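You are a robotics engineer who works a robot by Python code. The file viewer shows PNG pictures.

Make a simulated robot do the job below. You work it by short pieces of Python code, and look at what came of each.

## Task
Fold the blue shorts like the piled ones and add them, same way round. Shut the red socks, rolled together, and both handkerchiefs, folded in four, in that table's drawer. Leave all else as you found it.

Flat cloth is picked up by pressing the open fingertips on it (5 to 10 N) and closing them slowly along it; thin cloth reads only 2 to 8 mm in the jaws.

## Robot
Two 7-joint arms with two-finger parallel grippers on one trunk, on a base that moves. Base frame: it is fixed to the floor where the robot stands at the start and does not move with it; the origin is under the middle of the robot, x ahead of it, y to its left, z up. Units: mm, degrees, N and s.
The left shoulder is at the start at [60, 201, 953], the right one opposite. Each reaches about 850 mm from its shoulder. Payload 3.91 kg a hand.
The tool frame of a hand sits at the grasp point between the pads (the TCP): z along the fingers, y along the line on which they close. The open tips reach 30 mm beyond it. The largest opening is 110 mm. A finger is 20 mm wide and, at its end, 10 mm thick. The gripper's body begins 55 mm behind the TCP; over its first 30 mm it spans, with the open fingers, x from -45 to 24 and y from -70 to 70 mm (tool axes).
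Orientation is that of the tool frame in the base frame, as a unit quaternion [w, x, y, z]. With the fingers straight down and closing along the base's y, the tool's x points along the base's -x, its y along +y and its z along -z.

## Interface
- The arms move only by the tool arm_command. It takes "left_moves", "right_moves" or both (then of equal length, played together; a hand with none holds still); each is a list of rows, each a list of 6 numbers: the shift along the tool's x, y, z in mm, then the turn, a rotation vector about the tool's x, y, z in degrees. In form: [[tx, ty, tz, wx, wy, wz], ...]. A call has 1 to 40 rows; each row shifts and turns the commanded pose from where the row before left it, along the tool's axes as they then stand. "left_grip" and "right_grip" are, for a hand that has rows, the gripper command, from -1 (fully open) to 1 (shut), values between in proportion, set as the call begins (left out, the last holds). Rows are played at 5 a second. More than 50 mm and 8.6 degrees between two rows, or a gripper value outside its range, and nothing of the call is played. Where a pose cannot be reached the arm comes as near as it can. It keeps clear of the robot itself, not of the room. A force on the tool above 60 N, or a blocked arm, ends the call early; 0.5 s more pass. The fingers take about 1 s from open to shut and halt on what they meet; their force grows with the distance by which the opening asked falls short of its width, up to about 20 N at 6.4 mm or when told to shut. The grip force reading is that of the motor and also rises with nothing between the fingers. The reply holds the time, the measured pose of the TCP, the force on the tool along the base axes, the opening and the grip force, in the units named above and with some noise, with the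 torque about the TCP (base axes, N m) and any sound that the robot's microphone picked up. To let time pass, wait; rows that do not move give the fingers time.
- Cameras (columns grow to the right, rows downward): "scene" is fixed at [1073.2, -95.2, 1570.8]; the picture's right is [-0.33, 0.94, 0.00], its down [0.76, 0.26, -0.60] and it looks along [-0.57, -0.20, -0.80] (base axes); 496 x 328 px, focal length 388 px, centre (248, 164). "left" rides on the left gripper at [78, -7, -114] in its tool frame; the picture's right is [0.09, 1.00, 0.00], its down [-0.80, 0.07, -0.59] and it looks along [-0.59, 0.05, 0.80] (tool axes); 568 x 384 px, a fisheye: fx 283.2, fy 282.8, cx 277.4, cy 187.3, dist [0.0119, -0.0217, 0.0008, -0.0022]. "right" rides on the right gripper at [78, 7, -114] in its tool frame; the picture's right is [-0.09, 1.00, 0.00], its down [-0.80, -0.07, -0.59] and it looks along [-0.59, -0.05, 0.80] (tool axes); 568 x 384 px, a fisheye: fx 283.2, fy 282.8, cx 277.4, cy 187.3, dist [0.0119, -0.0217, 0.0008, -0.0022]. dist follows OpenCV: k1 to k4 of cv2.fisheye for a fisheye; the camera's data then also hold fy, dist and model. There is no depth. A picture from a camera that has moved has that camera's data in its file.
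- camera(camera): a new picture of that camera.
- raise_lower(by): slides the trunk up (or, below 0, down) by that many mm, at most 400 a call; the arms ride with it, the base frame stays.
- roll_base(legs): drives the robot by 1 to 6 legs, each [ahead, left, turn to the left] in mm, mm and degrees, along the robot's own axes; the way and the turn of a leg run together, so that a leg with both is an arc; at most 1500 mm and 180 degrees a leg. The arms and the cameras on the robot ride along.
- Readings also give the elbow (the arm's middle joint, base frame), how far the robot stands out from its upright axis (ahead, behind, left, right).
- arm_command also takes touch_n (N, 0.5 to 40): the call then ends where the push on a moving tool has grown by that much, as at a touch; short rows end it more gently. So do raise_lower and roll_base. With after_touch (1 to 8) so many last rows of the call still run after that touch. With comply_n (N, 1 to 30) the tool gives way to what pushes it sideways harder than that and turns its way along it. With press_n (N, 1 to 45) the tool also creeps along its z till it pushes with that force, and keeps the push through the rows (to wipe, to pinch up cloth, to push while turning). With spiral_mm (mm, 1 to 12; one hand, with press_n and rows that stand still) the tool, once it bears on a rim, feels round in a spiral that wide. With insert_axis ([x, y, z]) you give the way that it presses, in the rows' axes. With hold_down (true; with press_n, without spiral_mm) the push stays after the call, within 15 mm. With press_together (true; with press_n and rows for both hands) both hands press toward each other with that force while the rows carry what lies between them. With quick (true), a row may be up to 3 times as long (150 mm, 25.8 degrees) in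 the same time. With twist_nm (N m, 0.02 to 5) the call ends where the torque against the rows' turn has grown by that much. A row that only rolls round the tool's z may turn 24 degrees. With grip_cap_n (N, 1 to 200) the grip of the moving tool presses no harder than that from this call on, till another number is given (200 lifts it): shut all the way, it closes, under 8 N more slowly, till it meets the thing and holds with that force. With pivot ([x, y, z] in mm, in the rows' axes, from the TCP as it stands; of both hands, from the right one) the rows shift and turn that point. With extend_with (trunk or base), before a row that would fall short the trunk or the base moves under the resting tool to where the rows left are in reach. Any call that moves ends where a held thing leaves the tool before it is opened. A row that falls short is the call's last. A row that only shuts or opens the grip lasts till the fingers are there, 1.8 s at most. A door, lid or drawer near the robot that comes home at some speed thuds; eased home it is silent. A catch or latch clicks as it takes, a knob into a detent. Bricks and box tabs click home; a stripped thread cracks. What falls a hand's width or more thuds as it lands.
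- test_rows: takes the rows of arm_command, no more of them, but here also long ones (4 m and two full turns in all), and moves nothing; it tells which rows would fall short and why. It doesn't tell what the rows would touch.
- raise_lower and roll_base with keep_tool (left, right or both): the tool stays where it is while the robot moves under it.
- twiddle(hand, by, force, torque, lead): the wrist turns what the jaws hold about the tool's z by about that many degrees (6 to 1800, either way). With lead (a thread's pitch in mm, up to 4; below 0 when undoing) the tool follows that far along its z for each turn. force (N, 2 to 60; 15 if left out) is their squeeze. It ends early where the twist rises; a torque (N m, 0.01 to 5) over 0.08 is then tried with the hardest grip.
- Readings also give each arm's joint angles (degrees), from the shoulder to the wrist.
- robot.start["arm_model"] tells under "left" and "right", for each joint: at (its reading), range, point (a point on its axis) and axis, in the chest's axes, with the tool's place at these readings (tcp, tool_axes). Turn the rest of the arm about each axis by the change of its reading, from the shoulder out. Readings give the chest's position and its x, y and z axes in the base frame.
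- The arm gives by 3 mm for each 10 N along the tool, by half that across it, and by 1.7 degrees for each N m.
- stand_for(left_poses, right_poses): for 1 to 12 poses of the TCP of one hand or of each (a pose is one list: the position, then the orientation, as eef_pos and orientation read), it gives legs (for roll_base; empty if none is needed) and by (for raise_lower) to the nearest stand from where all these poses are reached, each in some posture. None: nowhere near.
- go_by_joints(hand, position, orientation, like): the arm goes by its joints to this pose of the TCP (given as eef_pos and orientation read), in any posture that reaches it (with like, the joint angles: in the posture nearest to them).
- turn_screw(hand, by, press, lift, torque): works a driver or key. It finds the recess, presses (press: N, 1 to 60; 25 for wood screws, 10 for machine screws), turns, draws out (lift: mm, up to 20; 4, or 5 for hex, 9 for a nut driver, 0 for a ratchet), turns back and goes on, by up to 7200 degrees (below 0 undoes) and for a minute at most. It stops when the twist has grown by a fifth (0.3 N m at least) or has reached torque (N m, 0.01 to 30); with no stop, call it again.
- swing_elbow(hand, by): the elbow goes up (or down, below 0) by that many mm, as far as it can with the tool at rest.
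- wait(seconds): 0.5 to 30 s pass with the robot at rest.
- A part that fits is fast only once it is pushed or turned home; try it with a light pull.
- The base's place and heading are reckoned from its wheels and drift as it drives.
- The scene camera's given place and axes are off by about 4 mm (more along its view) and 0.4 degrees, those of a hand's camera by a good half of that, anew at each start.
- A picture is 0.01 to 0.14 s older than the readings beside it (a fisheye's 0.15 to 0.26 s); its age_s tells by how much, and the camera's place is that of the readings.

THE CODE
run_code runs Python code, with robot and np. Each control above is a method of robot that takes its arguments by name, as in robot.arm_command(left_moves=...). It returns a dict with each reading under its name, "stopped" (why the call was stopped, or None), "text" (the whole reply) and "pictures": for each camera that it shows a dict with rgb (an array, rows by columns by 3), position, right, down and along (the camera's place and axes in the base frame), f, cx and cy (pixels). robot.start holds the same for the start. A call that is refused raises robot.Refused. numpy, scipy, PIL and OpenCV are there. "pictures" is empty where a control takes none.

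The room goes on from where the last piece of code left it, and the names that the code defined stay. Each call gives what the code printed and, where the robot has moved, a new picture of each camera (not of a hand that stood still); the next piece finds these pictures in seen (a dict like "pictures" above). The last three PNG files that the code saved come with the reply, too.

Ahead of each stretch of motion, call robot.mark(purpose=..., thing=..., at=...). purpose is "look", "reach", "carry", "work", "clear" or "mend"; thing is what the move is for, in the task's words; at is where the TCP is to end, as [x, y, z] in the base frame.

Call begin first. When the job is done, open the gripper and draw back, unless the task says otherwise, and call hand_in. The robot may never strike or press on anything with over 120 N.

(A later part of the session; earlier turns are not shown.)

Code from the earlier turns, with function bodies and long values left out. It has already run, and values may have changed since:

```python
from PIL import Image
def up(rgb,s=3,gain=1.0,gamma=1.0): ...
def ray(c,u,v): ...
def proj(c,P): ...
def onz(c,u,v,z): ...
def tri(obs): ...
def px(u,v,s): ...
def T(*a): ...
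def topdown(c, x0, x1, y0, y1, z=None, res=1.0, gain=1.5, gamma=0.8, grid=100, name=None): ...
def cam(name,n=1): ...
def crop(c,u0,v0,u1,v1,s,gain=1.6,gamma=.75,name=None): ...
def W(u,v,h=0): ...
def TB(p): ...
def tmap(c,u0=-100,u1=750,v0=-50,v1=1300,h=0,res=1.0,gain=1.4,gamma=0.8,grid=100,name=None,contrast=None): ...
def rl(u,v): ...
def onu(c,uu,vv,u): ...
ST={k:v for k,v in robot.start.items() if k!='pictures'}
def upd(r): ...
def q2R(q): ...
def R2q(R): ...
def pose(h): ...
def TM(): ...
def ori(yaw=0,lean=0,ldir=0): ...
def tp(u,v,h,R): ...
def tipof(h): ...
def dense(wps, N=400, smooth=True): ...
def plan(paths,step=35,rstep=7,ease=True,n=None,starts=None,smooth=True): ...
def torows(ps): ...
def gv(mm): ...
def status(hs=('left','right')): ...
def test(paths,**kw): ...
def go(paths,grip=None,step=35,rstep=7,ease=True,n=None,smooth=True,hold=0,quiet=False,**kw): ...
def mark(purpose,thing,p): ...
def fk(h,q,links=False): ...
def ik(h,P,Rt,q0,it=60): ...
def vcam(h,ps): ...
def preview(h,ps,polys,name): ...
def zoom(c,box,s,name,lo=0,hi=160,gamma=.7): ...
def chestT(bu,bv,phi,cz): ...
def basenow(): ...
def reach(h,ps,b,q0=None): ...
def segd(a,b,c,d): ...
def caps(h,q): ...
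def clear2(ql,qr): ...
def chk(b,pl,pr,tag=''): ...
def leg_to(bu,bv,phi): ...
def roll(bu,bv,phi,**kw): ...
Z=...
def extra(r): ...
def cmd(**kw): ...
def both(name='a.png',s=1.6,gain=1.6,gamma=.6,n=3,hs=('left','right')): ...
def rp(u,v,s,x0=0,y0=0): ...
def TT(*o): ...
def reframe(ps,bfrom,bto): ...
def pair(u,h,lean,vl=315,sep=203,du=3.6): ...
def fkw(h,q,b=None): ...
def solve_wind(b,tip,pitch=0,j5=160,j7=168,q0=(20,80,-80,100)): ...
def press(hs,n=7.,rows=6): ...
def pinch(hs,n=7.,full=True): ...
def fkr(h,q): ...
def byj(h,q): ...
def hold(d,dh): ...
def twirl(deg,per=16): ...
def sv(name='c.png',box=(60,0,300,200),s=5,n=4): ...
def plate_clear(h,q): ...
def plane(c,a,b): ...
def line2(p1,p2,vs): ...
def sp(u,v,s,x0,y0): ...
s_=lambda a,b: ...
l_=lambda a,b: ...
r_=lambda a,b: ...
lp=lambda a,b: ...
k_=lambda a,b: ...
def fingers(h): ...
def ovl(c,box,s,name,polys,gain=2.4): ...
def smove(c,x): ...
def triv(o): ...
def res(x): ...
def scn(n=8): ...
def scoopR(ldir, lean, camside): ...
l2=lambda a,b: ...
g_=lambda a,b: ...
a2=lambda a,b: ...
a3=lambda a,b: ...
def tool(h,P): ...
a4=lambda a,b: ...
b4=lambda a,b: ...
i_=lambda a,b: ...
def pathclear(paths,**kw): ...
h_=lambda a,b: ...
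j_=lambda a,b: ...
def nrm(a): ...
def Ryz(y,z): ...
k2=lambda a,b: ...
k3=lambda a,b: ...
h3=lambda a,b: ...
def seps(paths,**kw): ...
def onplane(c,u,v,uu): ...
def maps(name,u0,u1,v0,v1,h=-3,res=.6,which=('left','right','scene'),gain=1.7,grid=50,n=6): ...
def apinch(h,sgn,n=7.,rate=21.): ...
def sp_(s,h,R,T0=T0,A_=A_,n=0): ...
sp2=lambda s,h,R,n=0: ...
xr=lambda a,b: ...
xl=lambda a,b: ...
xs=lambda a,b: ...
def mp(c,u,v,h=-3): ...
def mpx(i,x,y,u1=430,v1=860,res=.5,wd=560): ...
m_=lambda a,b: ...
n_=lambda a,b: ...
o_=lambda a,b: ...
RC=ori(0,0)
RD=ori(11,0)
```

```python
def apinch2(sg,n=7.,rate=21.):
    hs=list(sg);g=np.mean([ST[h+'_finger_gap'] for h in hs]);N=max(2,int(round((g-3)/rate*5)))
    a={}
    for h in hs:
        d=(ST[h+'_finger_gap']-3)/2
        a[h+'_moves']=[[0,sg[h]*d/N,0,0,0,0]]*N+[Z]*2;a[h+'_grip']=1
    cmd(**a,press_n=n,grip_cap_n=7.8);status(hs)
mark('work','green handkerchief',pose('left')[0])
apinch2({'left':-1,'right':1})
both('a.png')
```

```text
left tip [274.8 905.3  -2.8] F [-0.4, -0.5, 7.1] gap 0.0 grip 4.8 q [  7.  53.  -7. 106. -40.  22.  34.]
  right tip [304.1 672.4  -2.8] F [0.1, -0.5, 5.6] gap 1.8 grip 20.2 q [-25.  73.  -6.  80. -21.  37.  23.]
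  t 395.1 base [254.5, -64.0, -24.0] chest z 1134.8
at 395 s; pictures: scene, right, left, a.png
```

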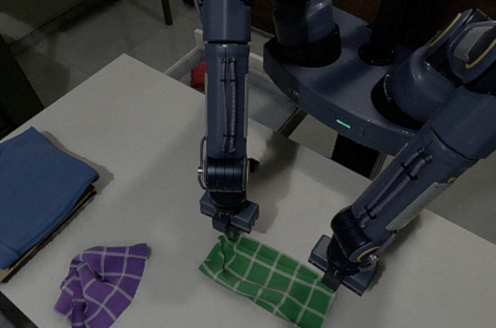

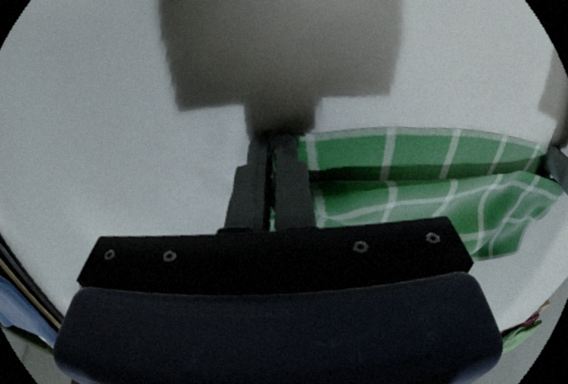

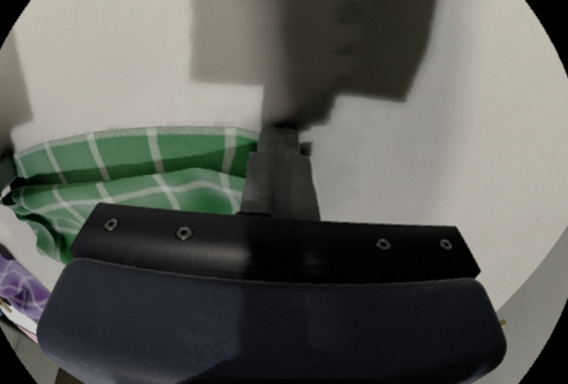

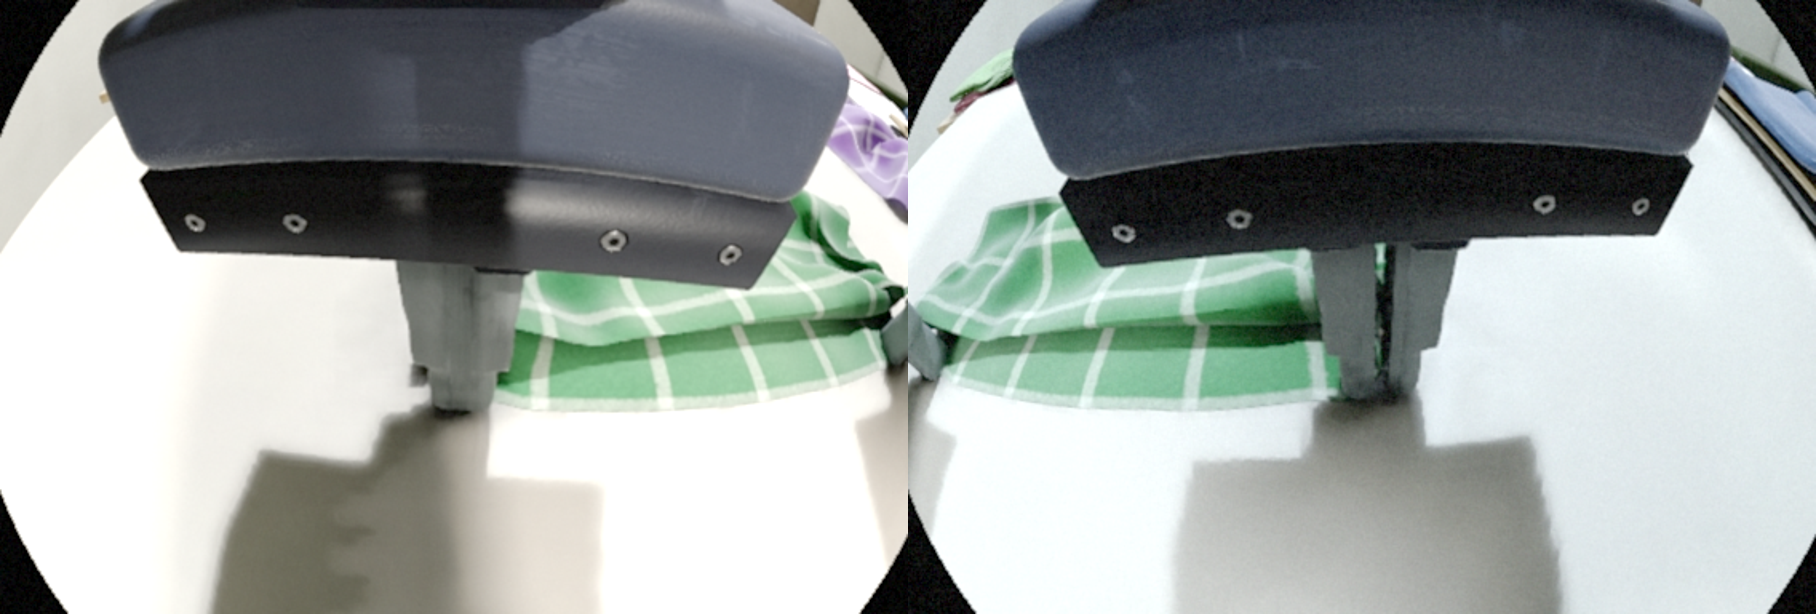

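```python
c=cam('left',8)
im=c['rgb'][::-1,::-1]
Image.fromarray(np.array(up(im[130:290,200:400],6,2.2,.6))).save('a.png')
cs=maps('b.png',240,420,820,980,res=.35,grid=20)
sv('c.png',box=(280,220,400,328),s=8)
```

```text
at 395 s; pictures: a.png, b.png, c.png
```

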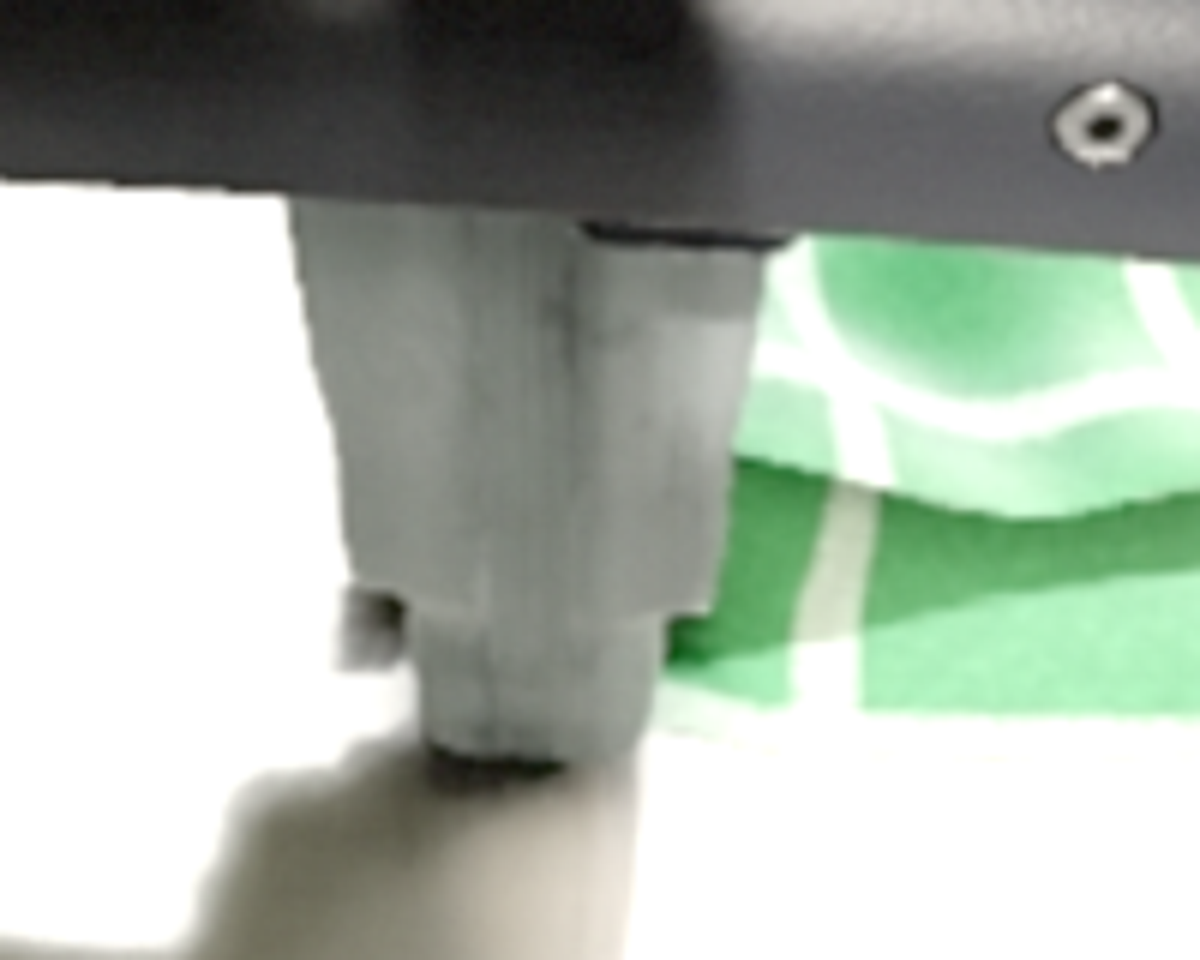

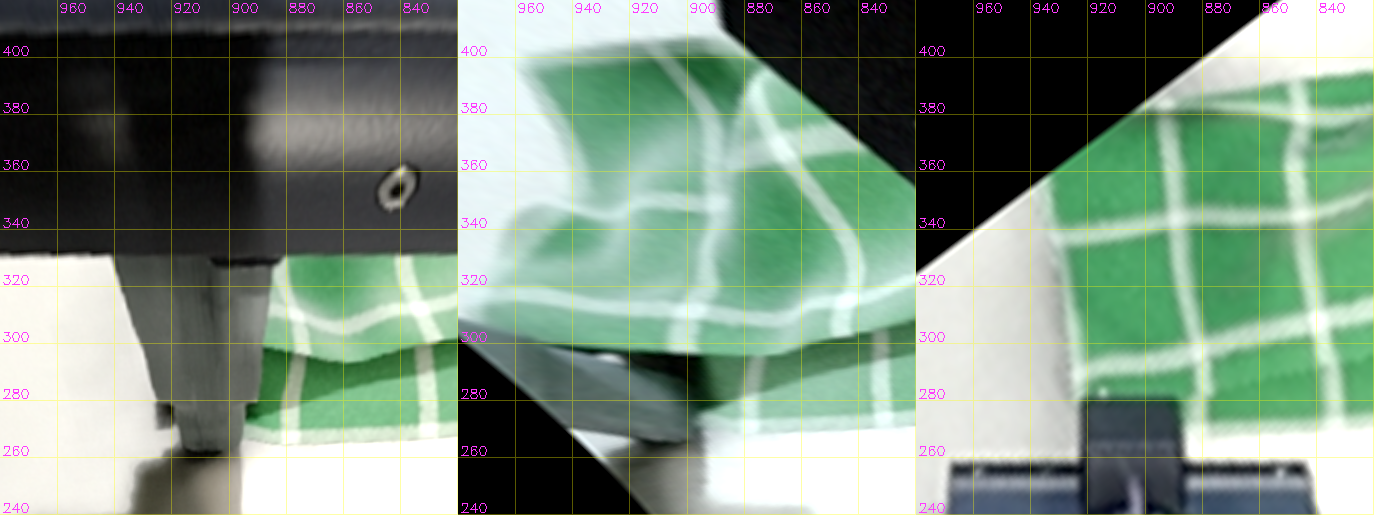

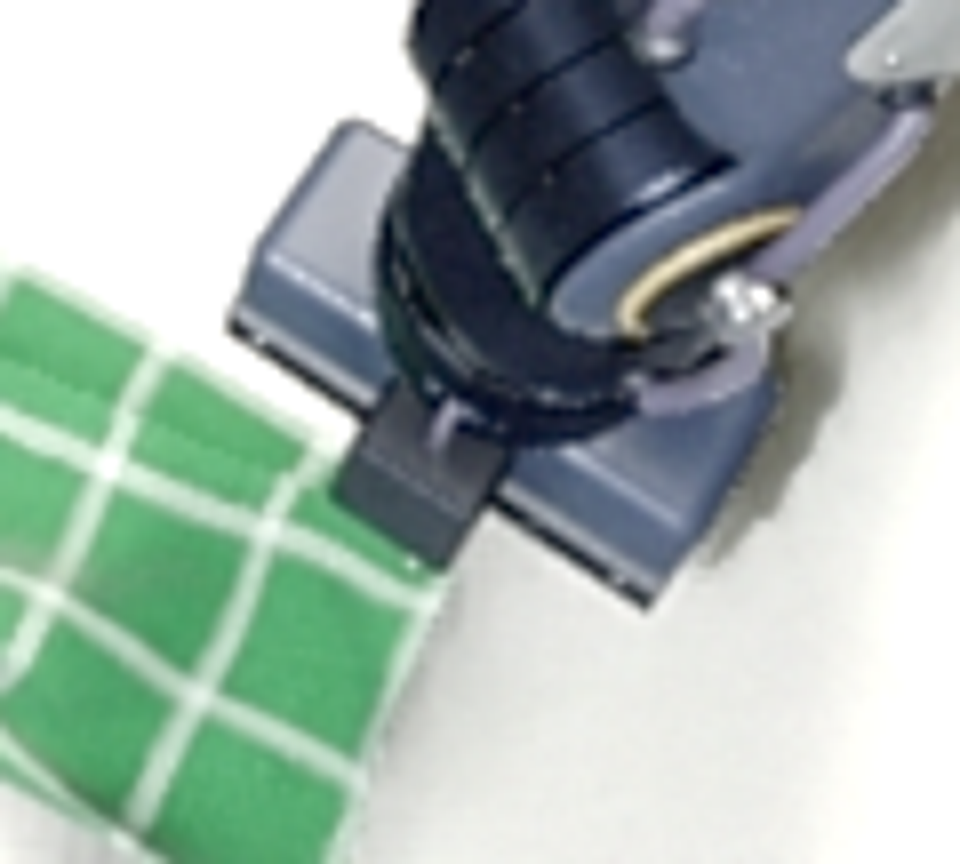

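```python
cmd(right_moves=[Z],right_grip=1,grip_cap_n=200)
mark('mend','green handkerchief',tp(274,920,12,RC)[0])
go({'left':[tp(274.5,906,8,RC),tp(274,919,13,RC)]},grip={'left':32},n=5,grip_cap_n=200)
status()
c=cam('left',8)
im=c['rgb'][::-1,::-1]
Image.fromarray(np.array(up(im[130:290,200:400],6,1.6,.6))).save('a.png')
cs=maps('b.png',240,420,820,980,res=.35,grid=20)
```

```text
left tip [273.2 919.9  10.2] F [-0.2, 0.4, -0.2] gap 32.0 grip 0.0 q [  8.  50.  -6. 107. -39.  24.  31.]
  t 397.0 base [254.5, -64.0, -24.0] chest z 1134.8
  off by left [-0.5  1.  -2.8]
  left tip [273.2 919.9  10.2] F [-0.2, 0.4, -0.2] gap 32.0 grip 0.0 q [  8.  50.  -6. 107. -39.  24.  31.]
  right tip [304.2 672.4  -2.8] F [0.0, -0.6, 5.8] gap 1.8 grip 19.9 q [-25.  73.  -6.  80. -21.  37.  23.]
  t 397.0 base [254.5, -64.0, -24.0] chest z 1134.8
at 397 s; pictures: scene, left, a.png, b.png
```

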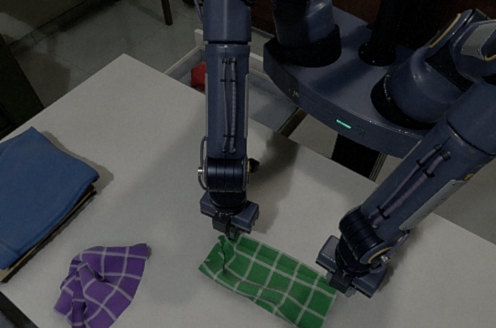

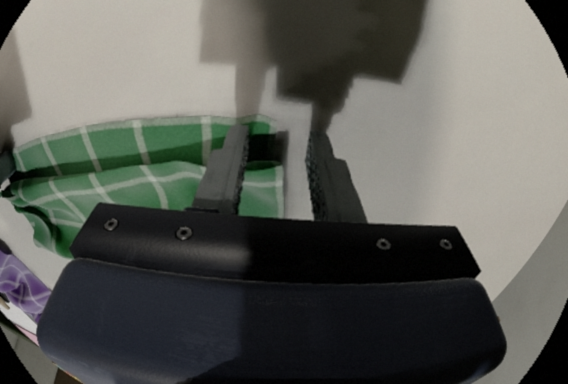

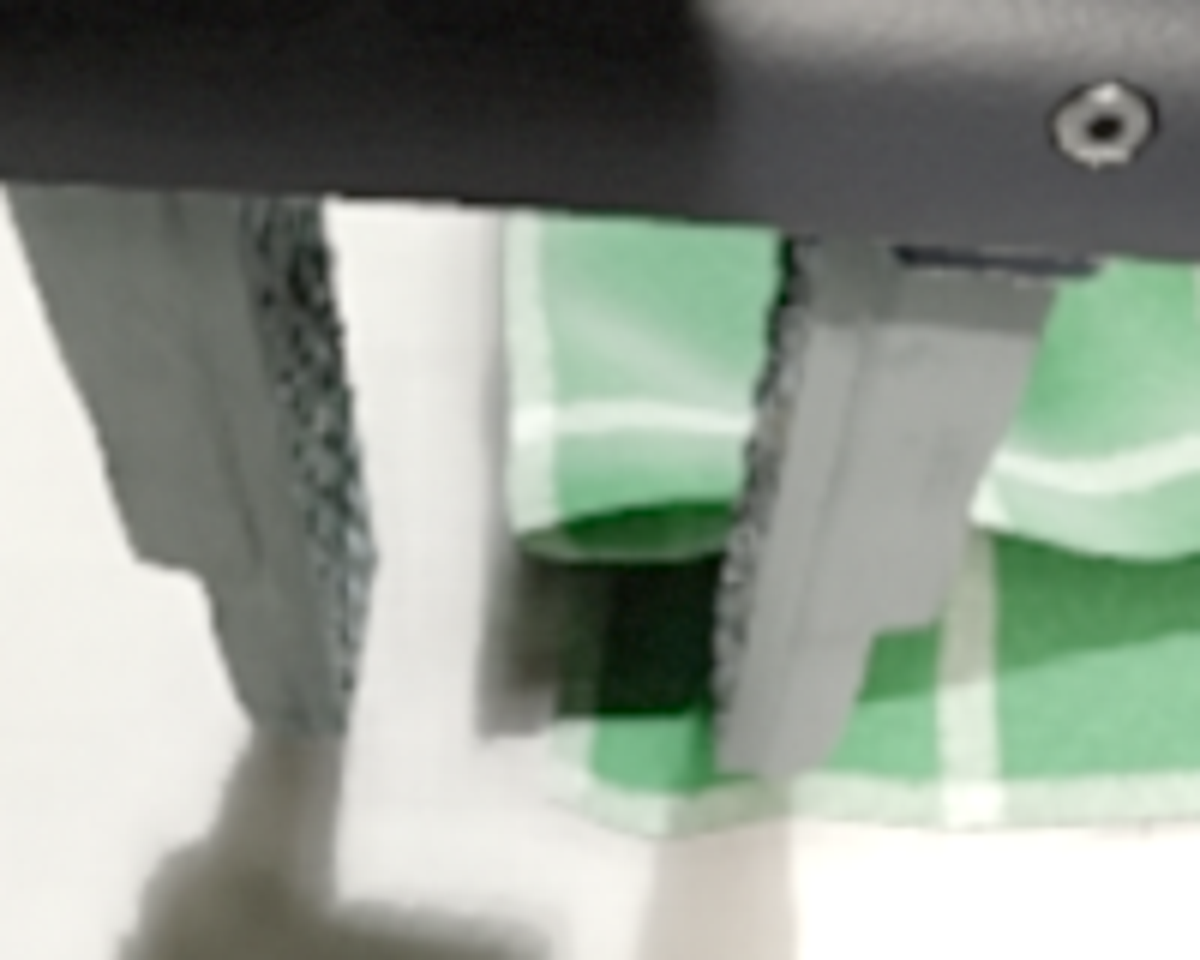

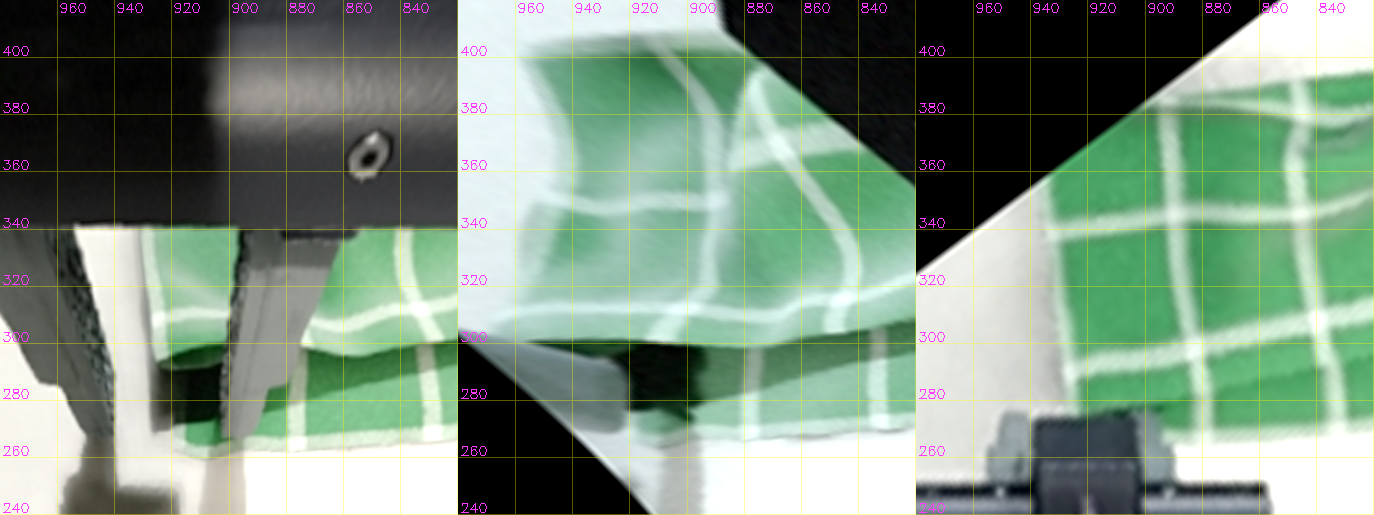

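```python
RC=ori(0,1,-90)
mark('mend','green handkerchief',tp(274,912,-3,RC)[0])
go({'left':[tp(273.5,912,1.5,RC)]},n=3)
press(['left'],n=6,rows=4)
c=cam('left',4);a=np.array(up(c['rgb'][::-1,::-1][130:290,200:400],4,1.6,.6))
apinch2({'left':-1},n=8)
c=cam('left',4);b=np.array(up(c['rgb'][::-1,::-1][130:290,200:400],4,1.6,.6))
Image.fromarray(np.hstack([a,b])).save('a.png')
```

```text
left tip [273.1 911.6   1.5] F [0.0, -0.3, -0.2] gap 32.0 grip 0.0 q [  8.  52.  -6. 106. -39.  23.  32.]
  t 398.0 base [254.5, -64.0, -24.0] chest z 1134.8
  left tip [272.9 911.5  -3.1] F [-0.4, 0.2, 5.0] gap 32.0 grip 0.0 q [  8.  52.  -6. 106. -39.  22.  32.]
  t 399.0 base [254.5, -64.0, -24.0] chest z 1134.9
  left tip [274.  897.7  -2.9] F [0.8, 1.6, 8.0] gap 2.1 grip 9.2 q [  6.  53.  -6. 106. -38.  22.  34.]
  t 401.0 base [254.5, -64.0, -24.0] chest z 1134.8
at 401 s; pictures: scene, left, a.png
```

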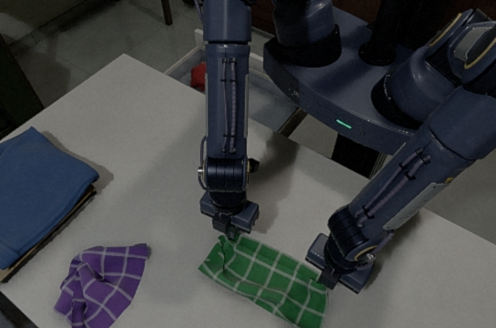

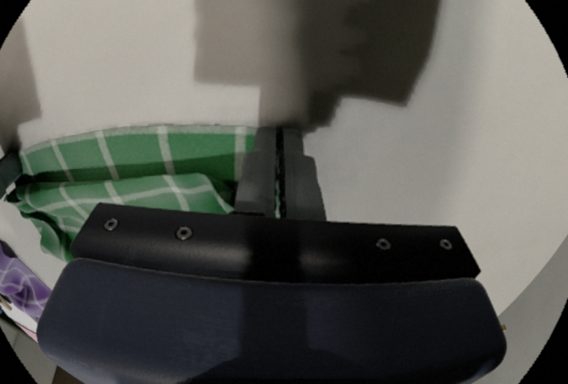

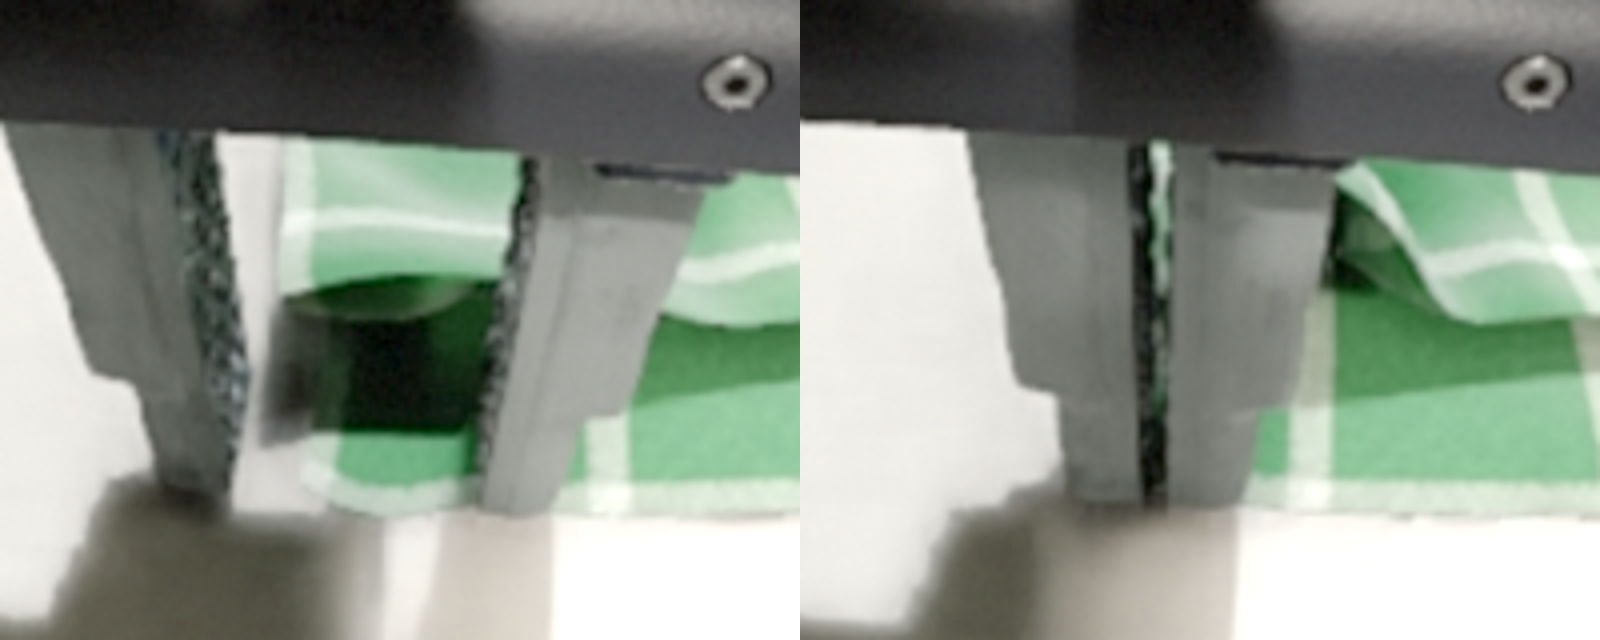

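```python
R0=ori(0,0)
P={'left':[tp(278,898,40,R0),tp(270,899,150,R0),tp(225,900,270,R0),tp(205,900,298,R0)],
   'right':[tp(298,671.5,40,ori(8)),tp(275,671,150,ori(3)),tp(225,671,270,R0),tp(205,671,298,R0)]}
r=test(P);print(pathclear(P));print(seps(P))
```

```text
every row is in reach
clear min 58 end 59 {'left': array([ -0.,   6.,   7., 112., -23.,  67.,  24.]), 'right': array([-41.,  31.,  -5.,  94., -14.,  68.,  36.])}
58
sep [227, 227, 227, 227, 228, 228, 228, 229, 229, 229, 229, 229]
None
at 401 s; pictures: scene
```

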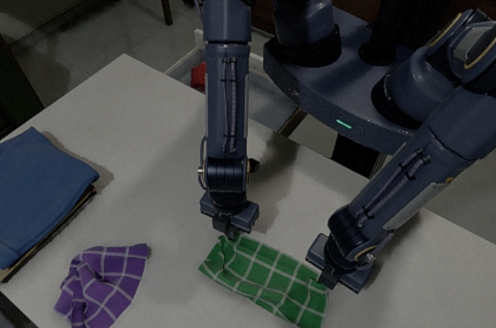

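```python
cmd(left_moves=[Z],right_moves=[Z],left_grip=1,right_grip=1,grip_cap_n=200)
mark('work','green handkerchief',P['left'][-1][0])
go(P,step=28)
both('a.png')
sv('c.png',box=(130,60,430,328),s=4)
```

```text
left tip [204.7 898.  295. ] F [0.0, 0.3, -0.5] gap 2.1 grip 9.1 q [ -2.   6.   5. 112. -22.  66.  24.]
  right tip [206.  670.7 296.6] F [0.6, -0.9, -0.4] gap 1.8 grip 19.6 q [-41.  31.  -5.  94. -14.  68.  36.]
  t 404.4 base [254.5, -64.0, -24.0] chest z 1134.7
  off by left [-0.7 -1.9 -3. ]
at 406 s; pictures: scene, right, left, a.png, c.png
```

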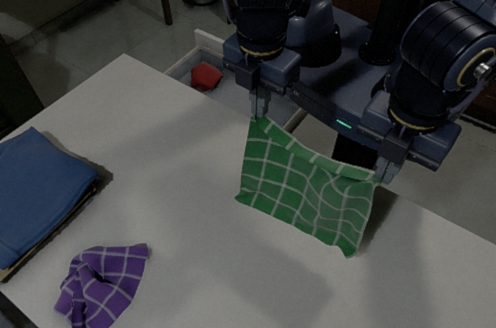

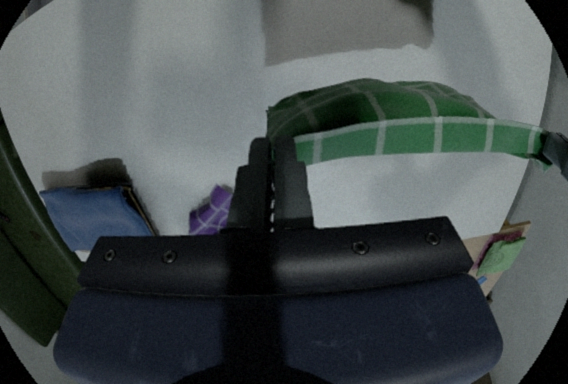

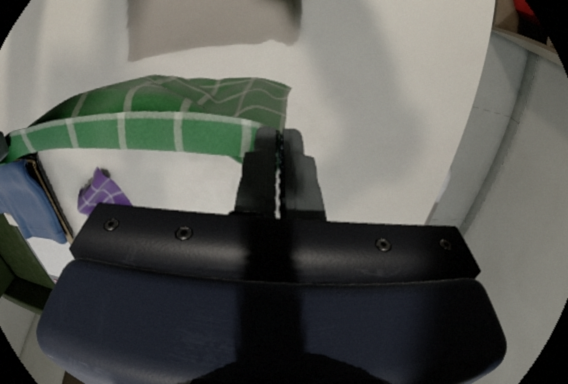

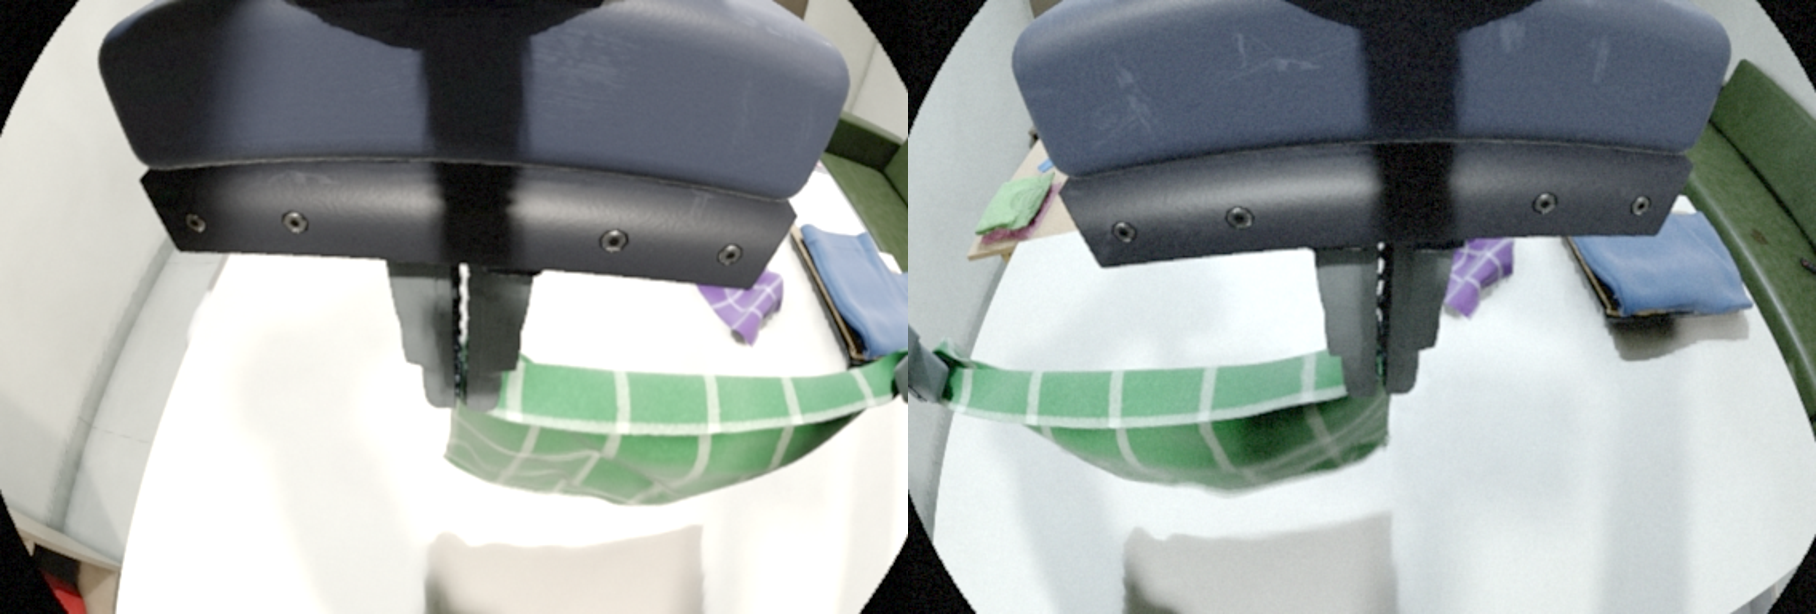

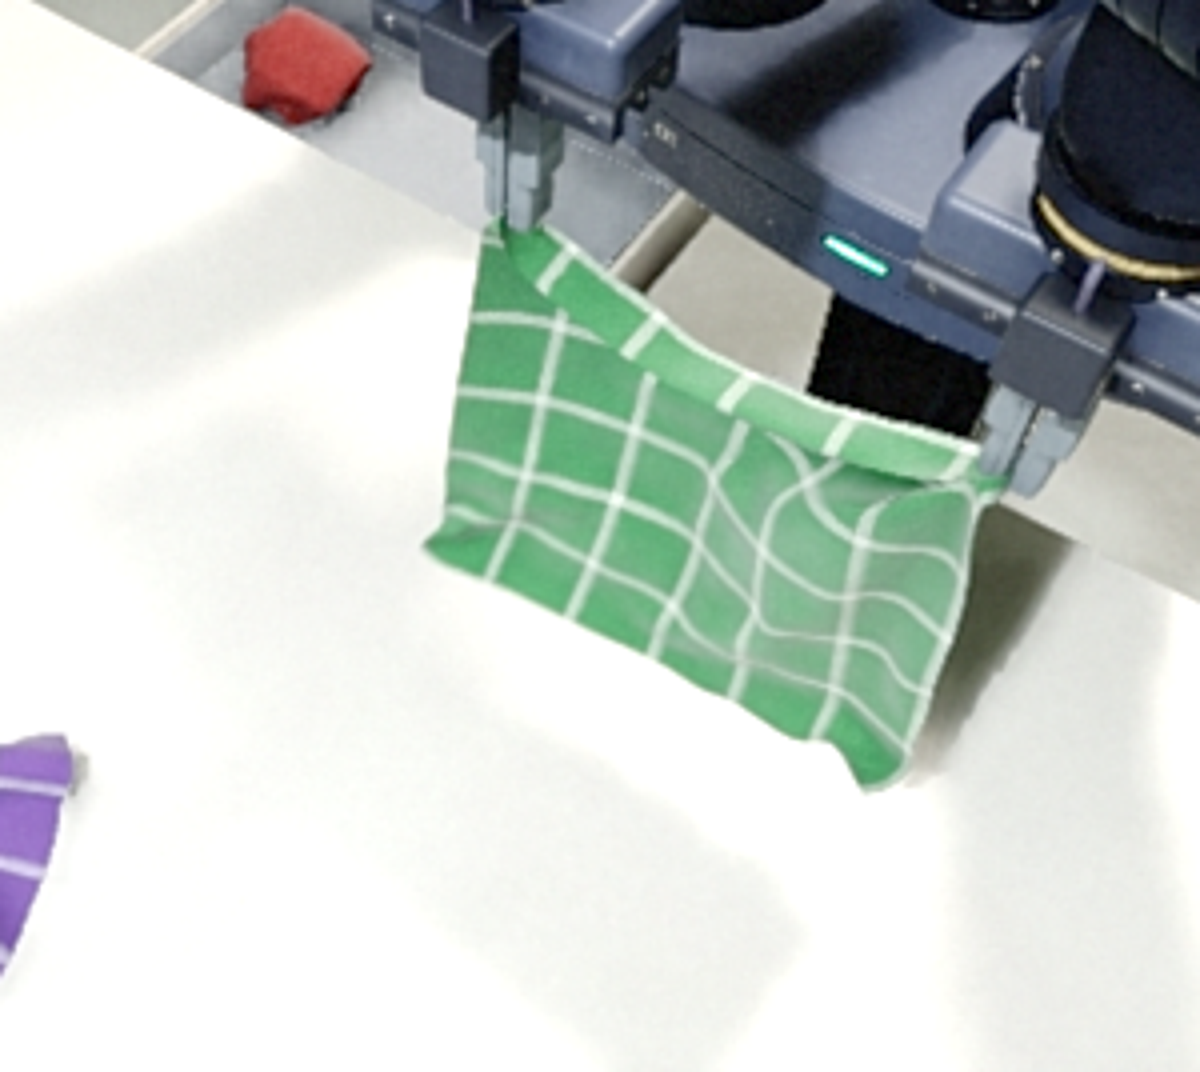

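```python
L=cam('left',6);R_=cam('right',6);S=scn(8)
Image.fromarray(np.hstack([np.array(up(L['rgb'][50:170,0:320],3,1.8,.6)),np.array(up(R_['rgb'][50:170,248:568],3,1.8,.6))])).save('a.png')
crop(S,220,170,380,270,8,gain=2.2,gamma=.7,name='c.png')
```

```text
at 406 s; pictures: a.png, c.png
```

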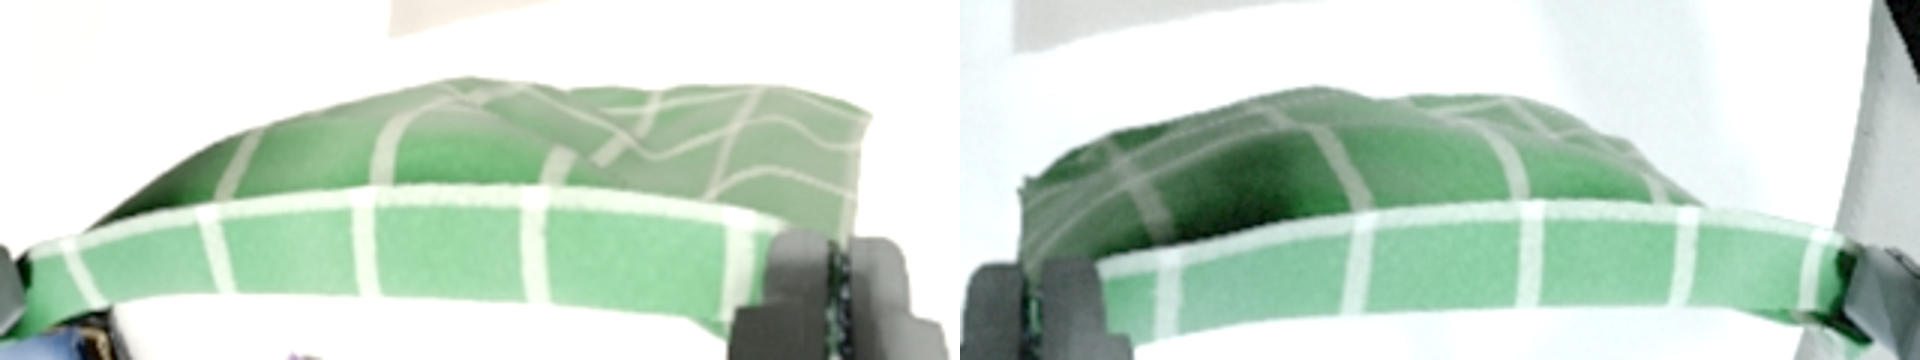

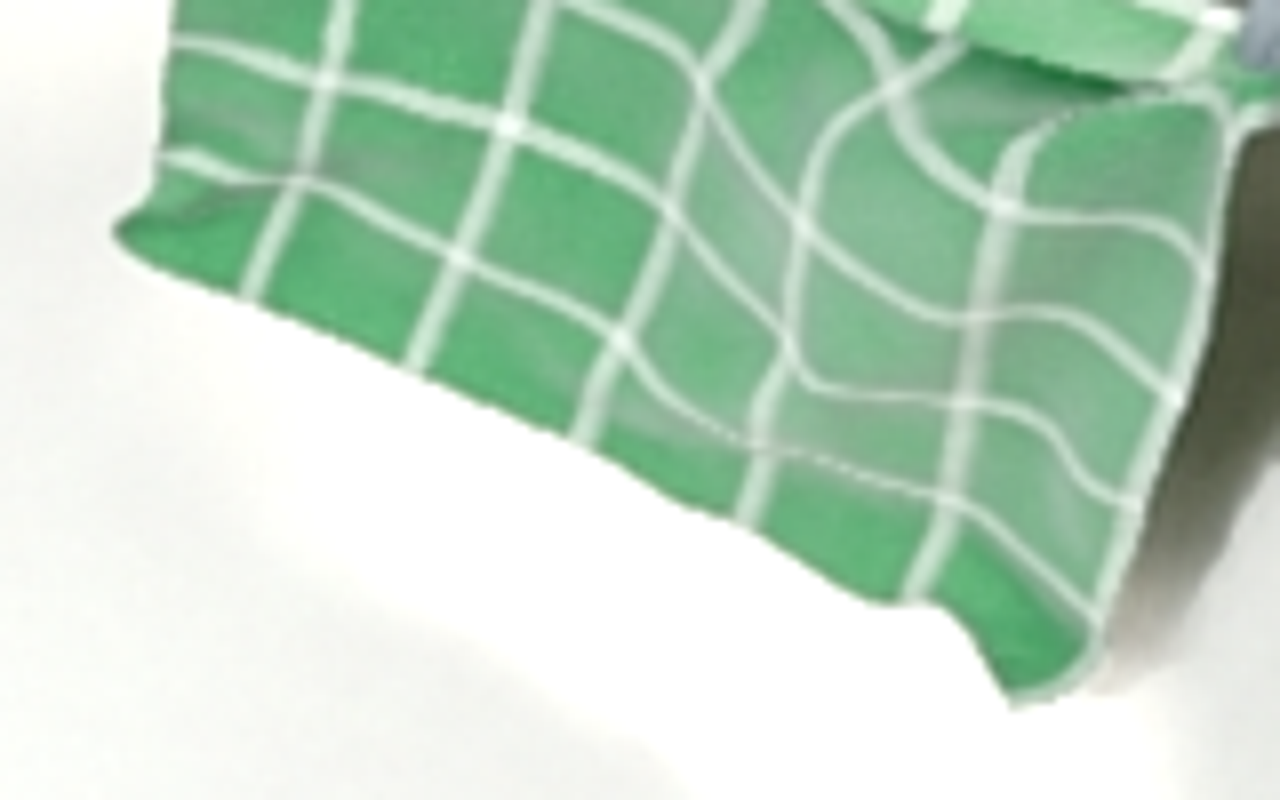

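```python
TT((L,*sp(868,117,3,0,50)),(S,*sp(1097,622,8,220,170)))
TT((L,*sp(755,90,3,0,50)),(S,*sp(945,498,8,220,170)))
TT((L,*sp(858,152,3,0,50)),(S,*sp(1135,503,8,220,170)))
TT((L,*sp(655,97,3,0,50)),(S,*sp(762,447,8,220,170)))
TT((R_,*sp(1022-960,182,3,248,50)),(S,*sp(160,158,8,220,170)))
```

```text
[225.7 915.7 102.7] [0.8, 0.8]
[217.9 870.4 101.5] [1.7, 1.7]
[223.6 910.6 154.9] [1.3, 1.3]
[226.1 826.6  89.5] [1.0, 1.0]
[254.5 656.8  99.9] [2.9, 2.9]
at 406 s; pictures: none, as the robot has not moved
```

```python
pts=[(172,268),(165,236),(200,218),(255,202),(320,178),(380,152),(425,130)]
P={'left':[tp(u+6,899.5,h,R0) for u,h in pts],'right':[tp(u-4,671,h,R0) for u,h in pts]}
P['left'][-1]=tp(425,899.5,130,R0);P['right'][-1]=tp(425,671,130,R0)
r=test(P);print(pathclear(P));print(seps(P))
```

```text
every row is in reach
clear min 57 end 59 {'left': array([  6.,  52.,   1.,  70., -25.,  59.,  16.]), 'right': array([-25.,  76.,  -6.,  41., -14.,  71.,  20.])}
57
sep [227, 228, 229, 229, 229, 229, 229, 229, 229, 229, 229, 229, 229]
None
at 406 s; pictures: scene
```

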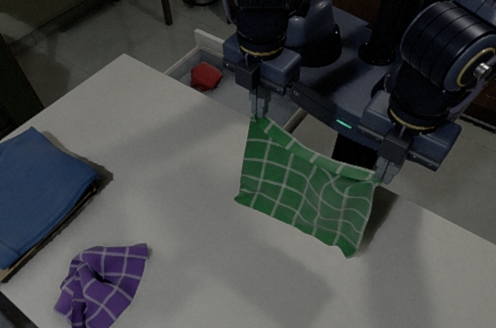

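```python
mark('work','green handkerchief',P['left'][-1][0])
go(P,step=24)
both('a.png')
cs=maps('b.png',180,460,600,980,res=.7)
```

```text
left tip [424.4 900.8 130. ] F [-0.2, 0.1, -0.2] gap 2.1 grip 9.2 q [  7.  51.   3.  72. -27.  58.  17.]
  right tip [425.  670.5 129.7] F [0.2, -1.0, -0.4] gap 1.8 grip 19.8 q [-24.  74.  -5.  44. -14.  70.  21.]
  t 409.9 base [254.4, -64.0, -24.0] chest z 1134.3
at 410 s; pictures: scene, right, left, a.png, b.png
```

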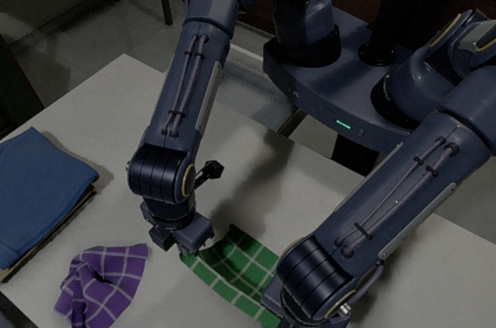

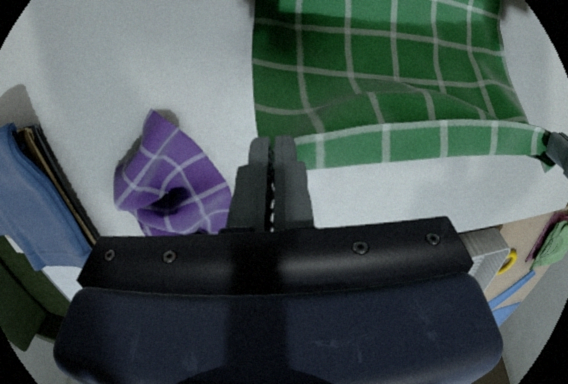

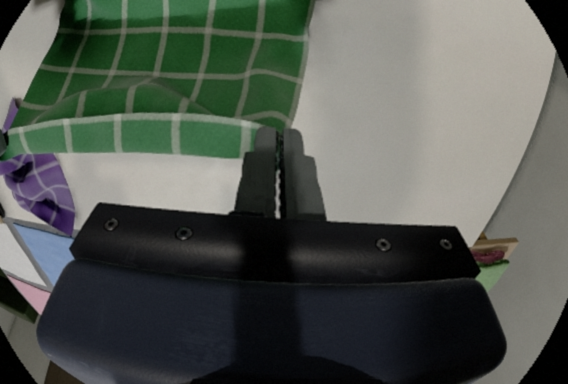

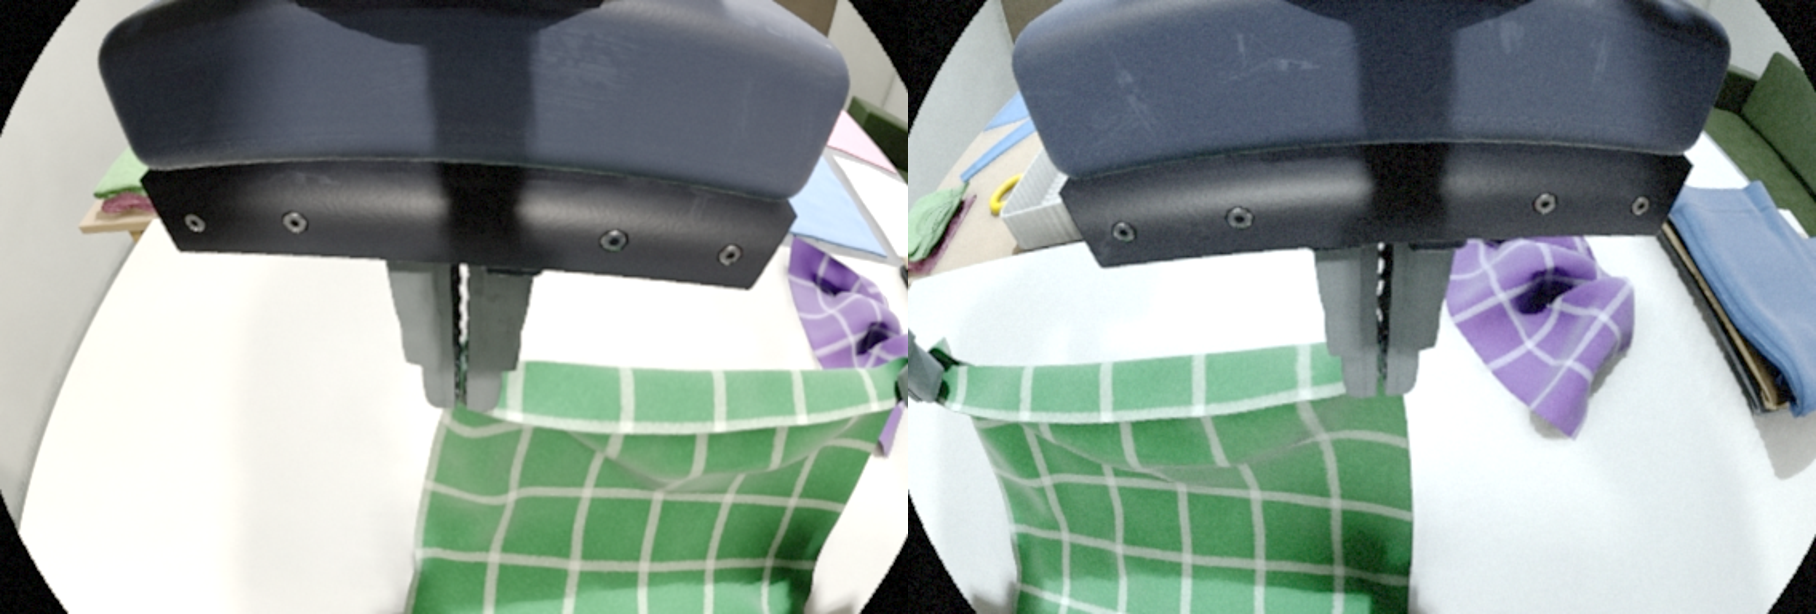

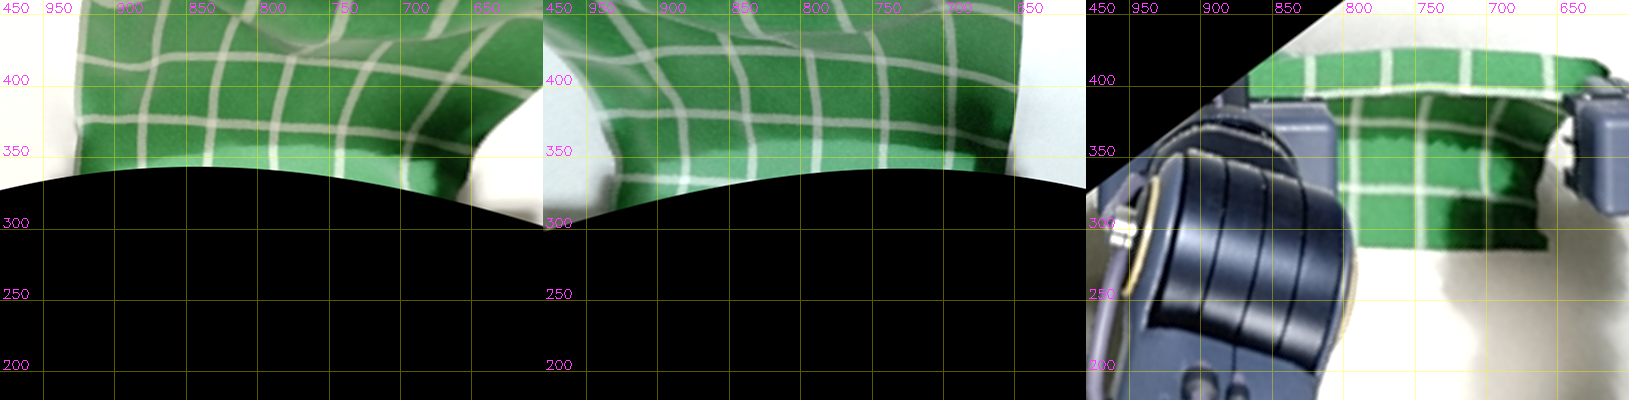

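```python
S=scn(12)
crop(S,190,210,300,290,10,gain=1.7,gamma=.8,name='c.png')
Image.fromarray(tmap(S,260,400,630,820,h=-3,res=.25,grid=20,gain=1.5)).save('b.png')
```

```text
at 410 s; pictures: c.png, b.png
```

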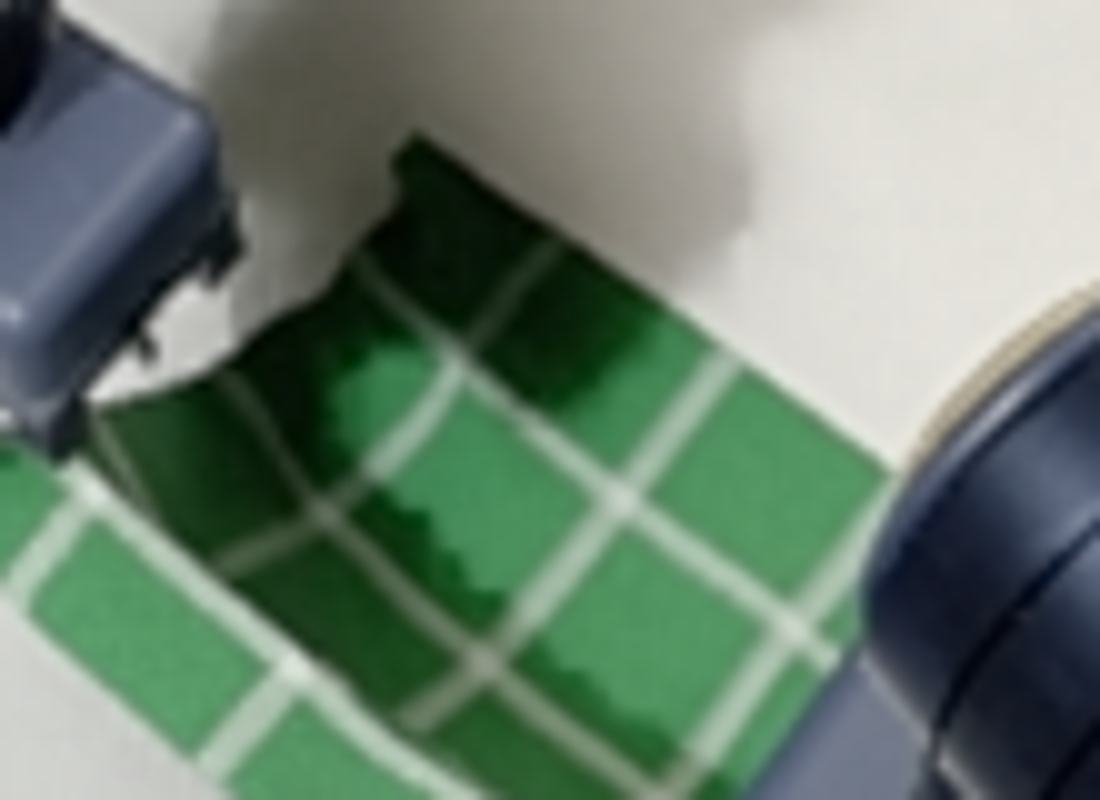

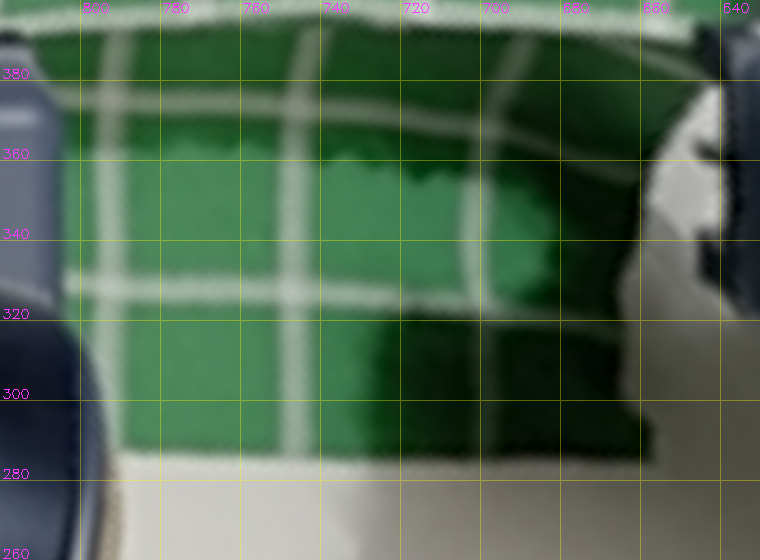

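```python
pts=[(385,120),(345,96)]
P={'left':[tp(u,900,h,R0) for u,h in pts],'right':[tp(u,672,h,R0) for u,h in pts]}
mark('work','green handkerchief',P['left'][-1][0])
go(P,step=22)
both('a.png')
cs=maps('b.png',240,460,620,960,res=.6)
```

```text
left tip [345.5 900.2  96.2] F [-0.1, 0.0, -0.6] gap 2.1 grip 9.1 q [  6.  45.   0.  93. -29.  44.  23.]
  right tip [344.7 671.8  95.3] F [0.5, -0.9, -0.3] gap 1.8 grip 19.8 q [-28.  65.  -7.  72. -16.  52.  28.]
  t 411.6 base [254.5, -64.0, -24.0] chest z 1134.3
at 412 s; pictures: scene, right, left, a.png, b.png
```

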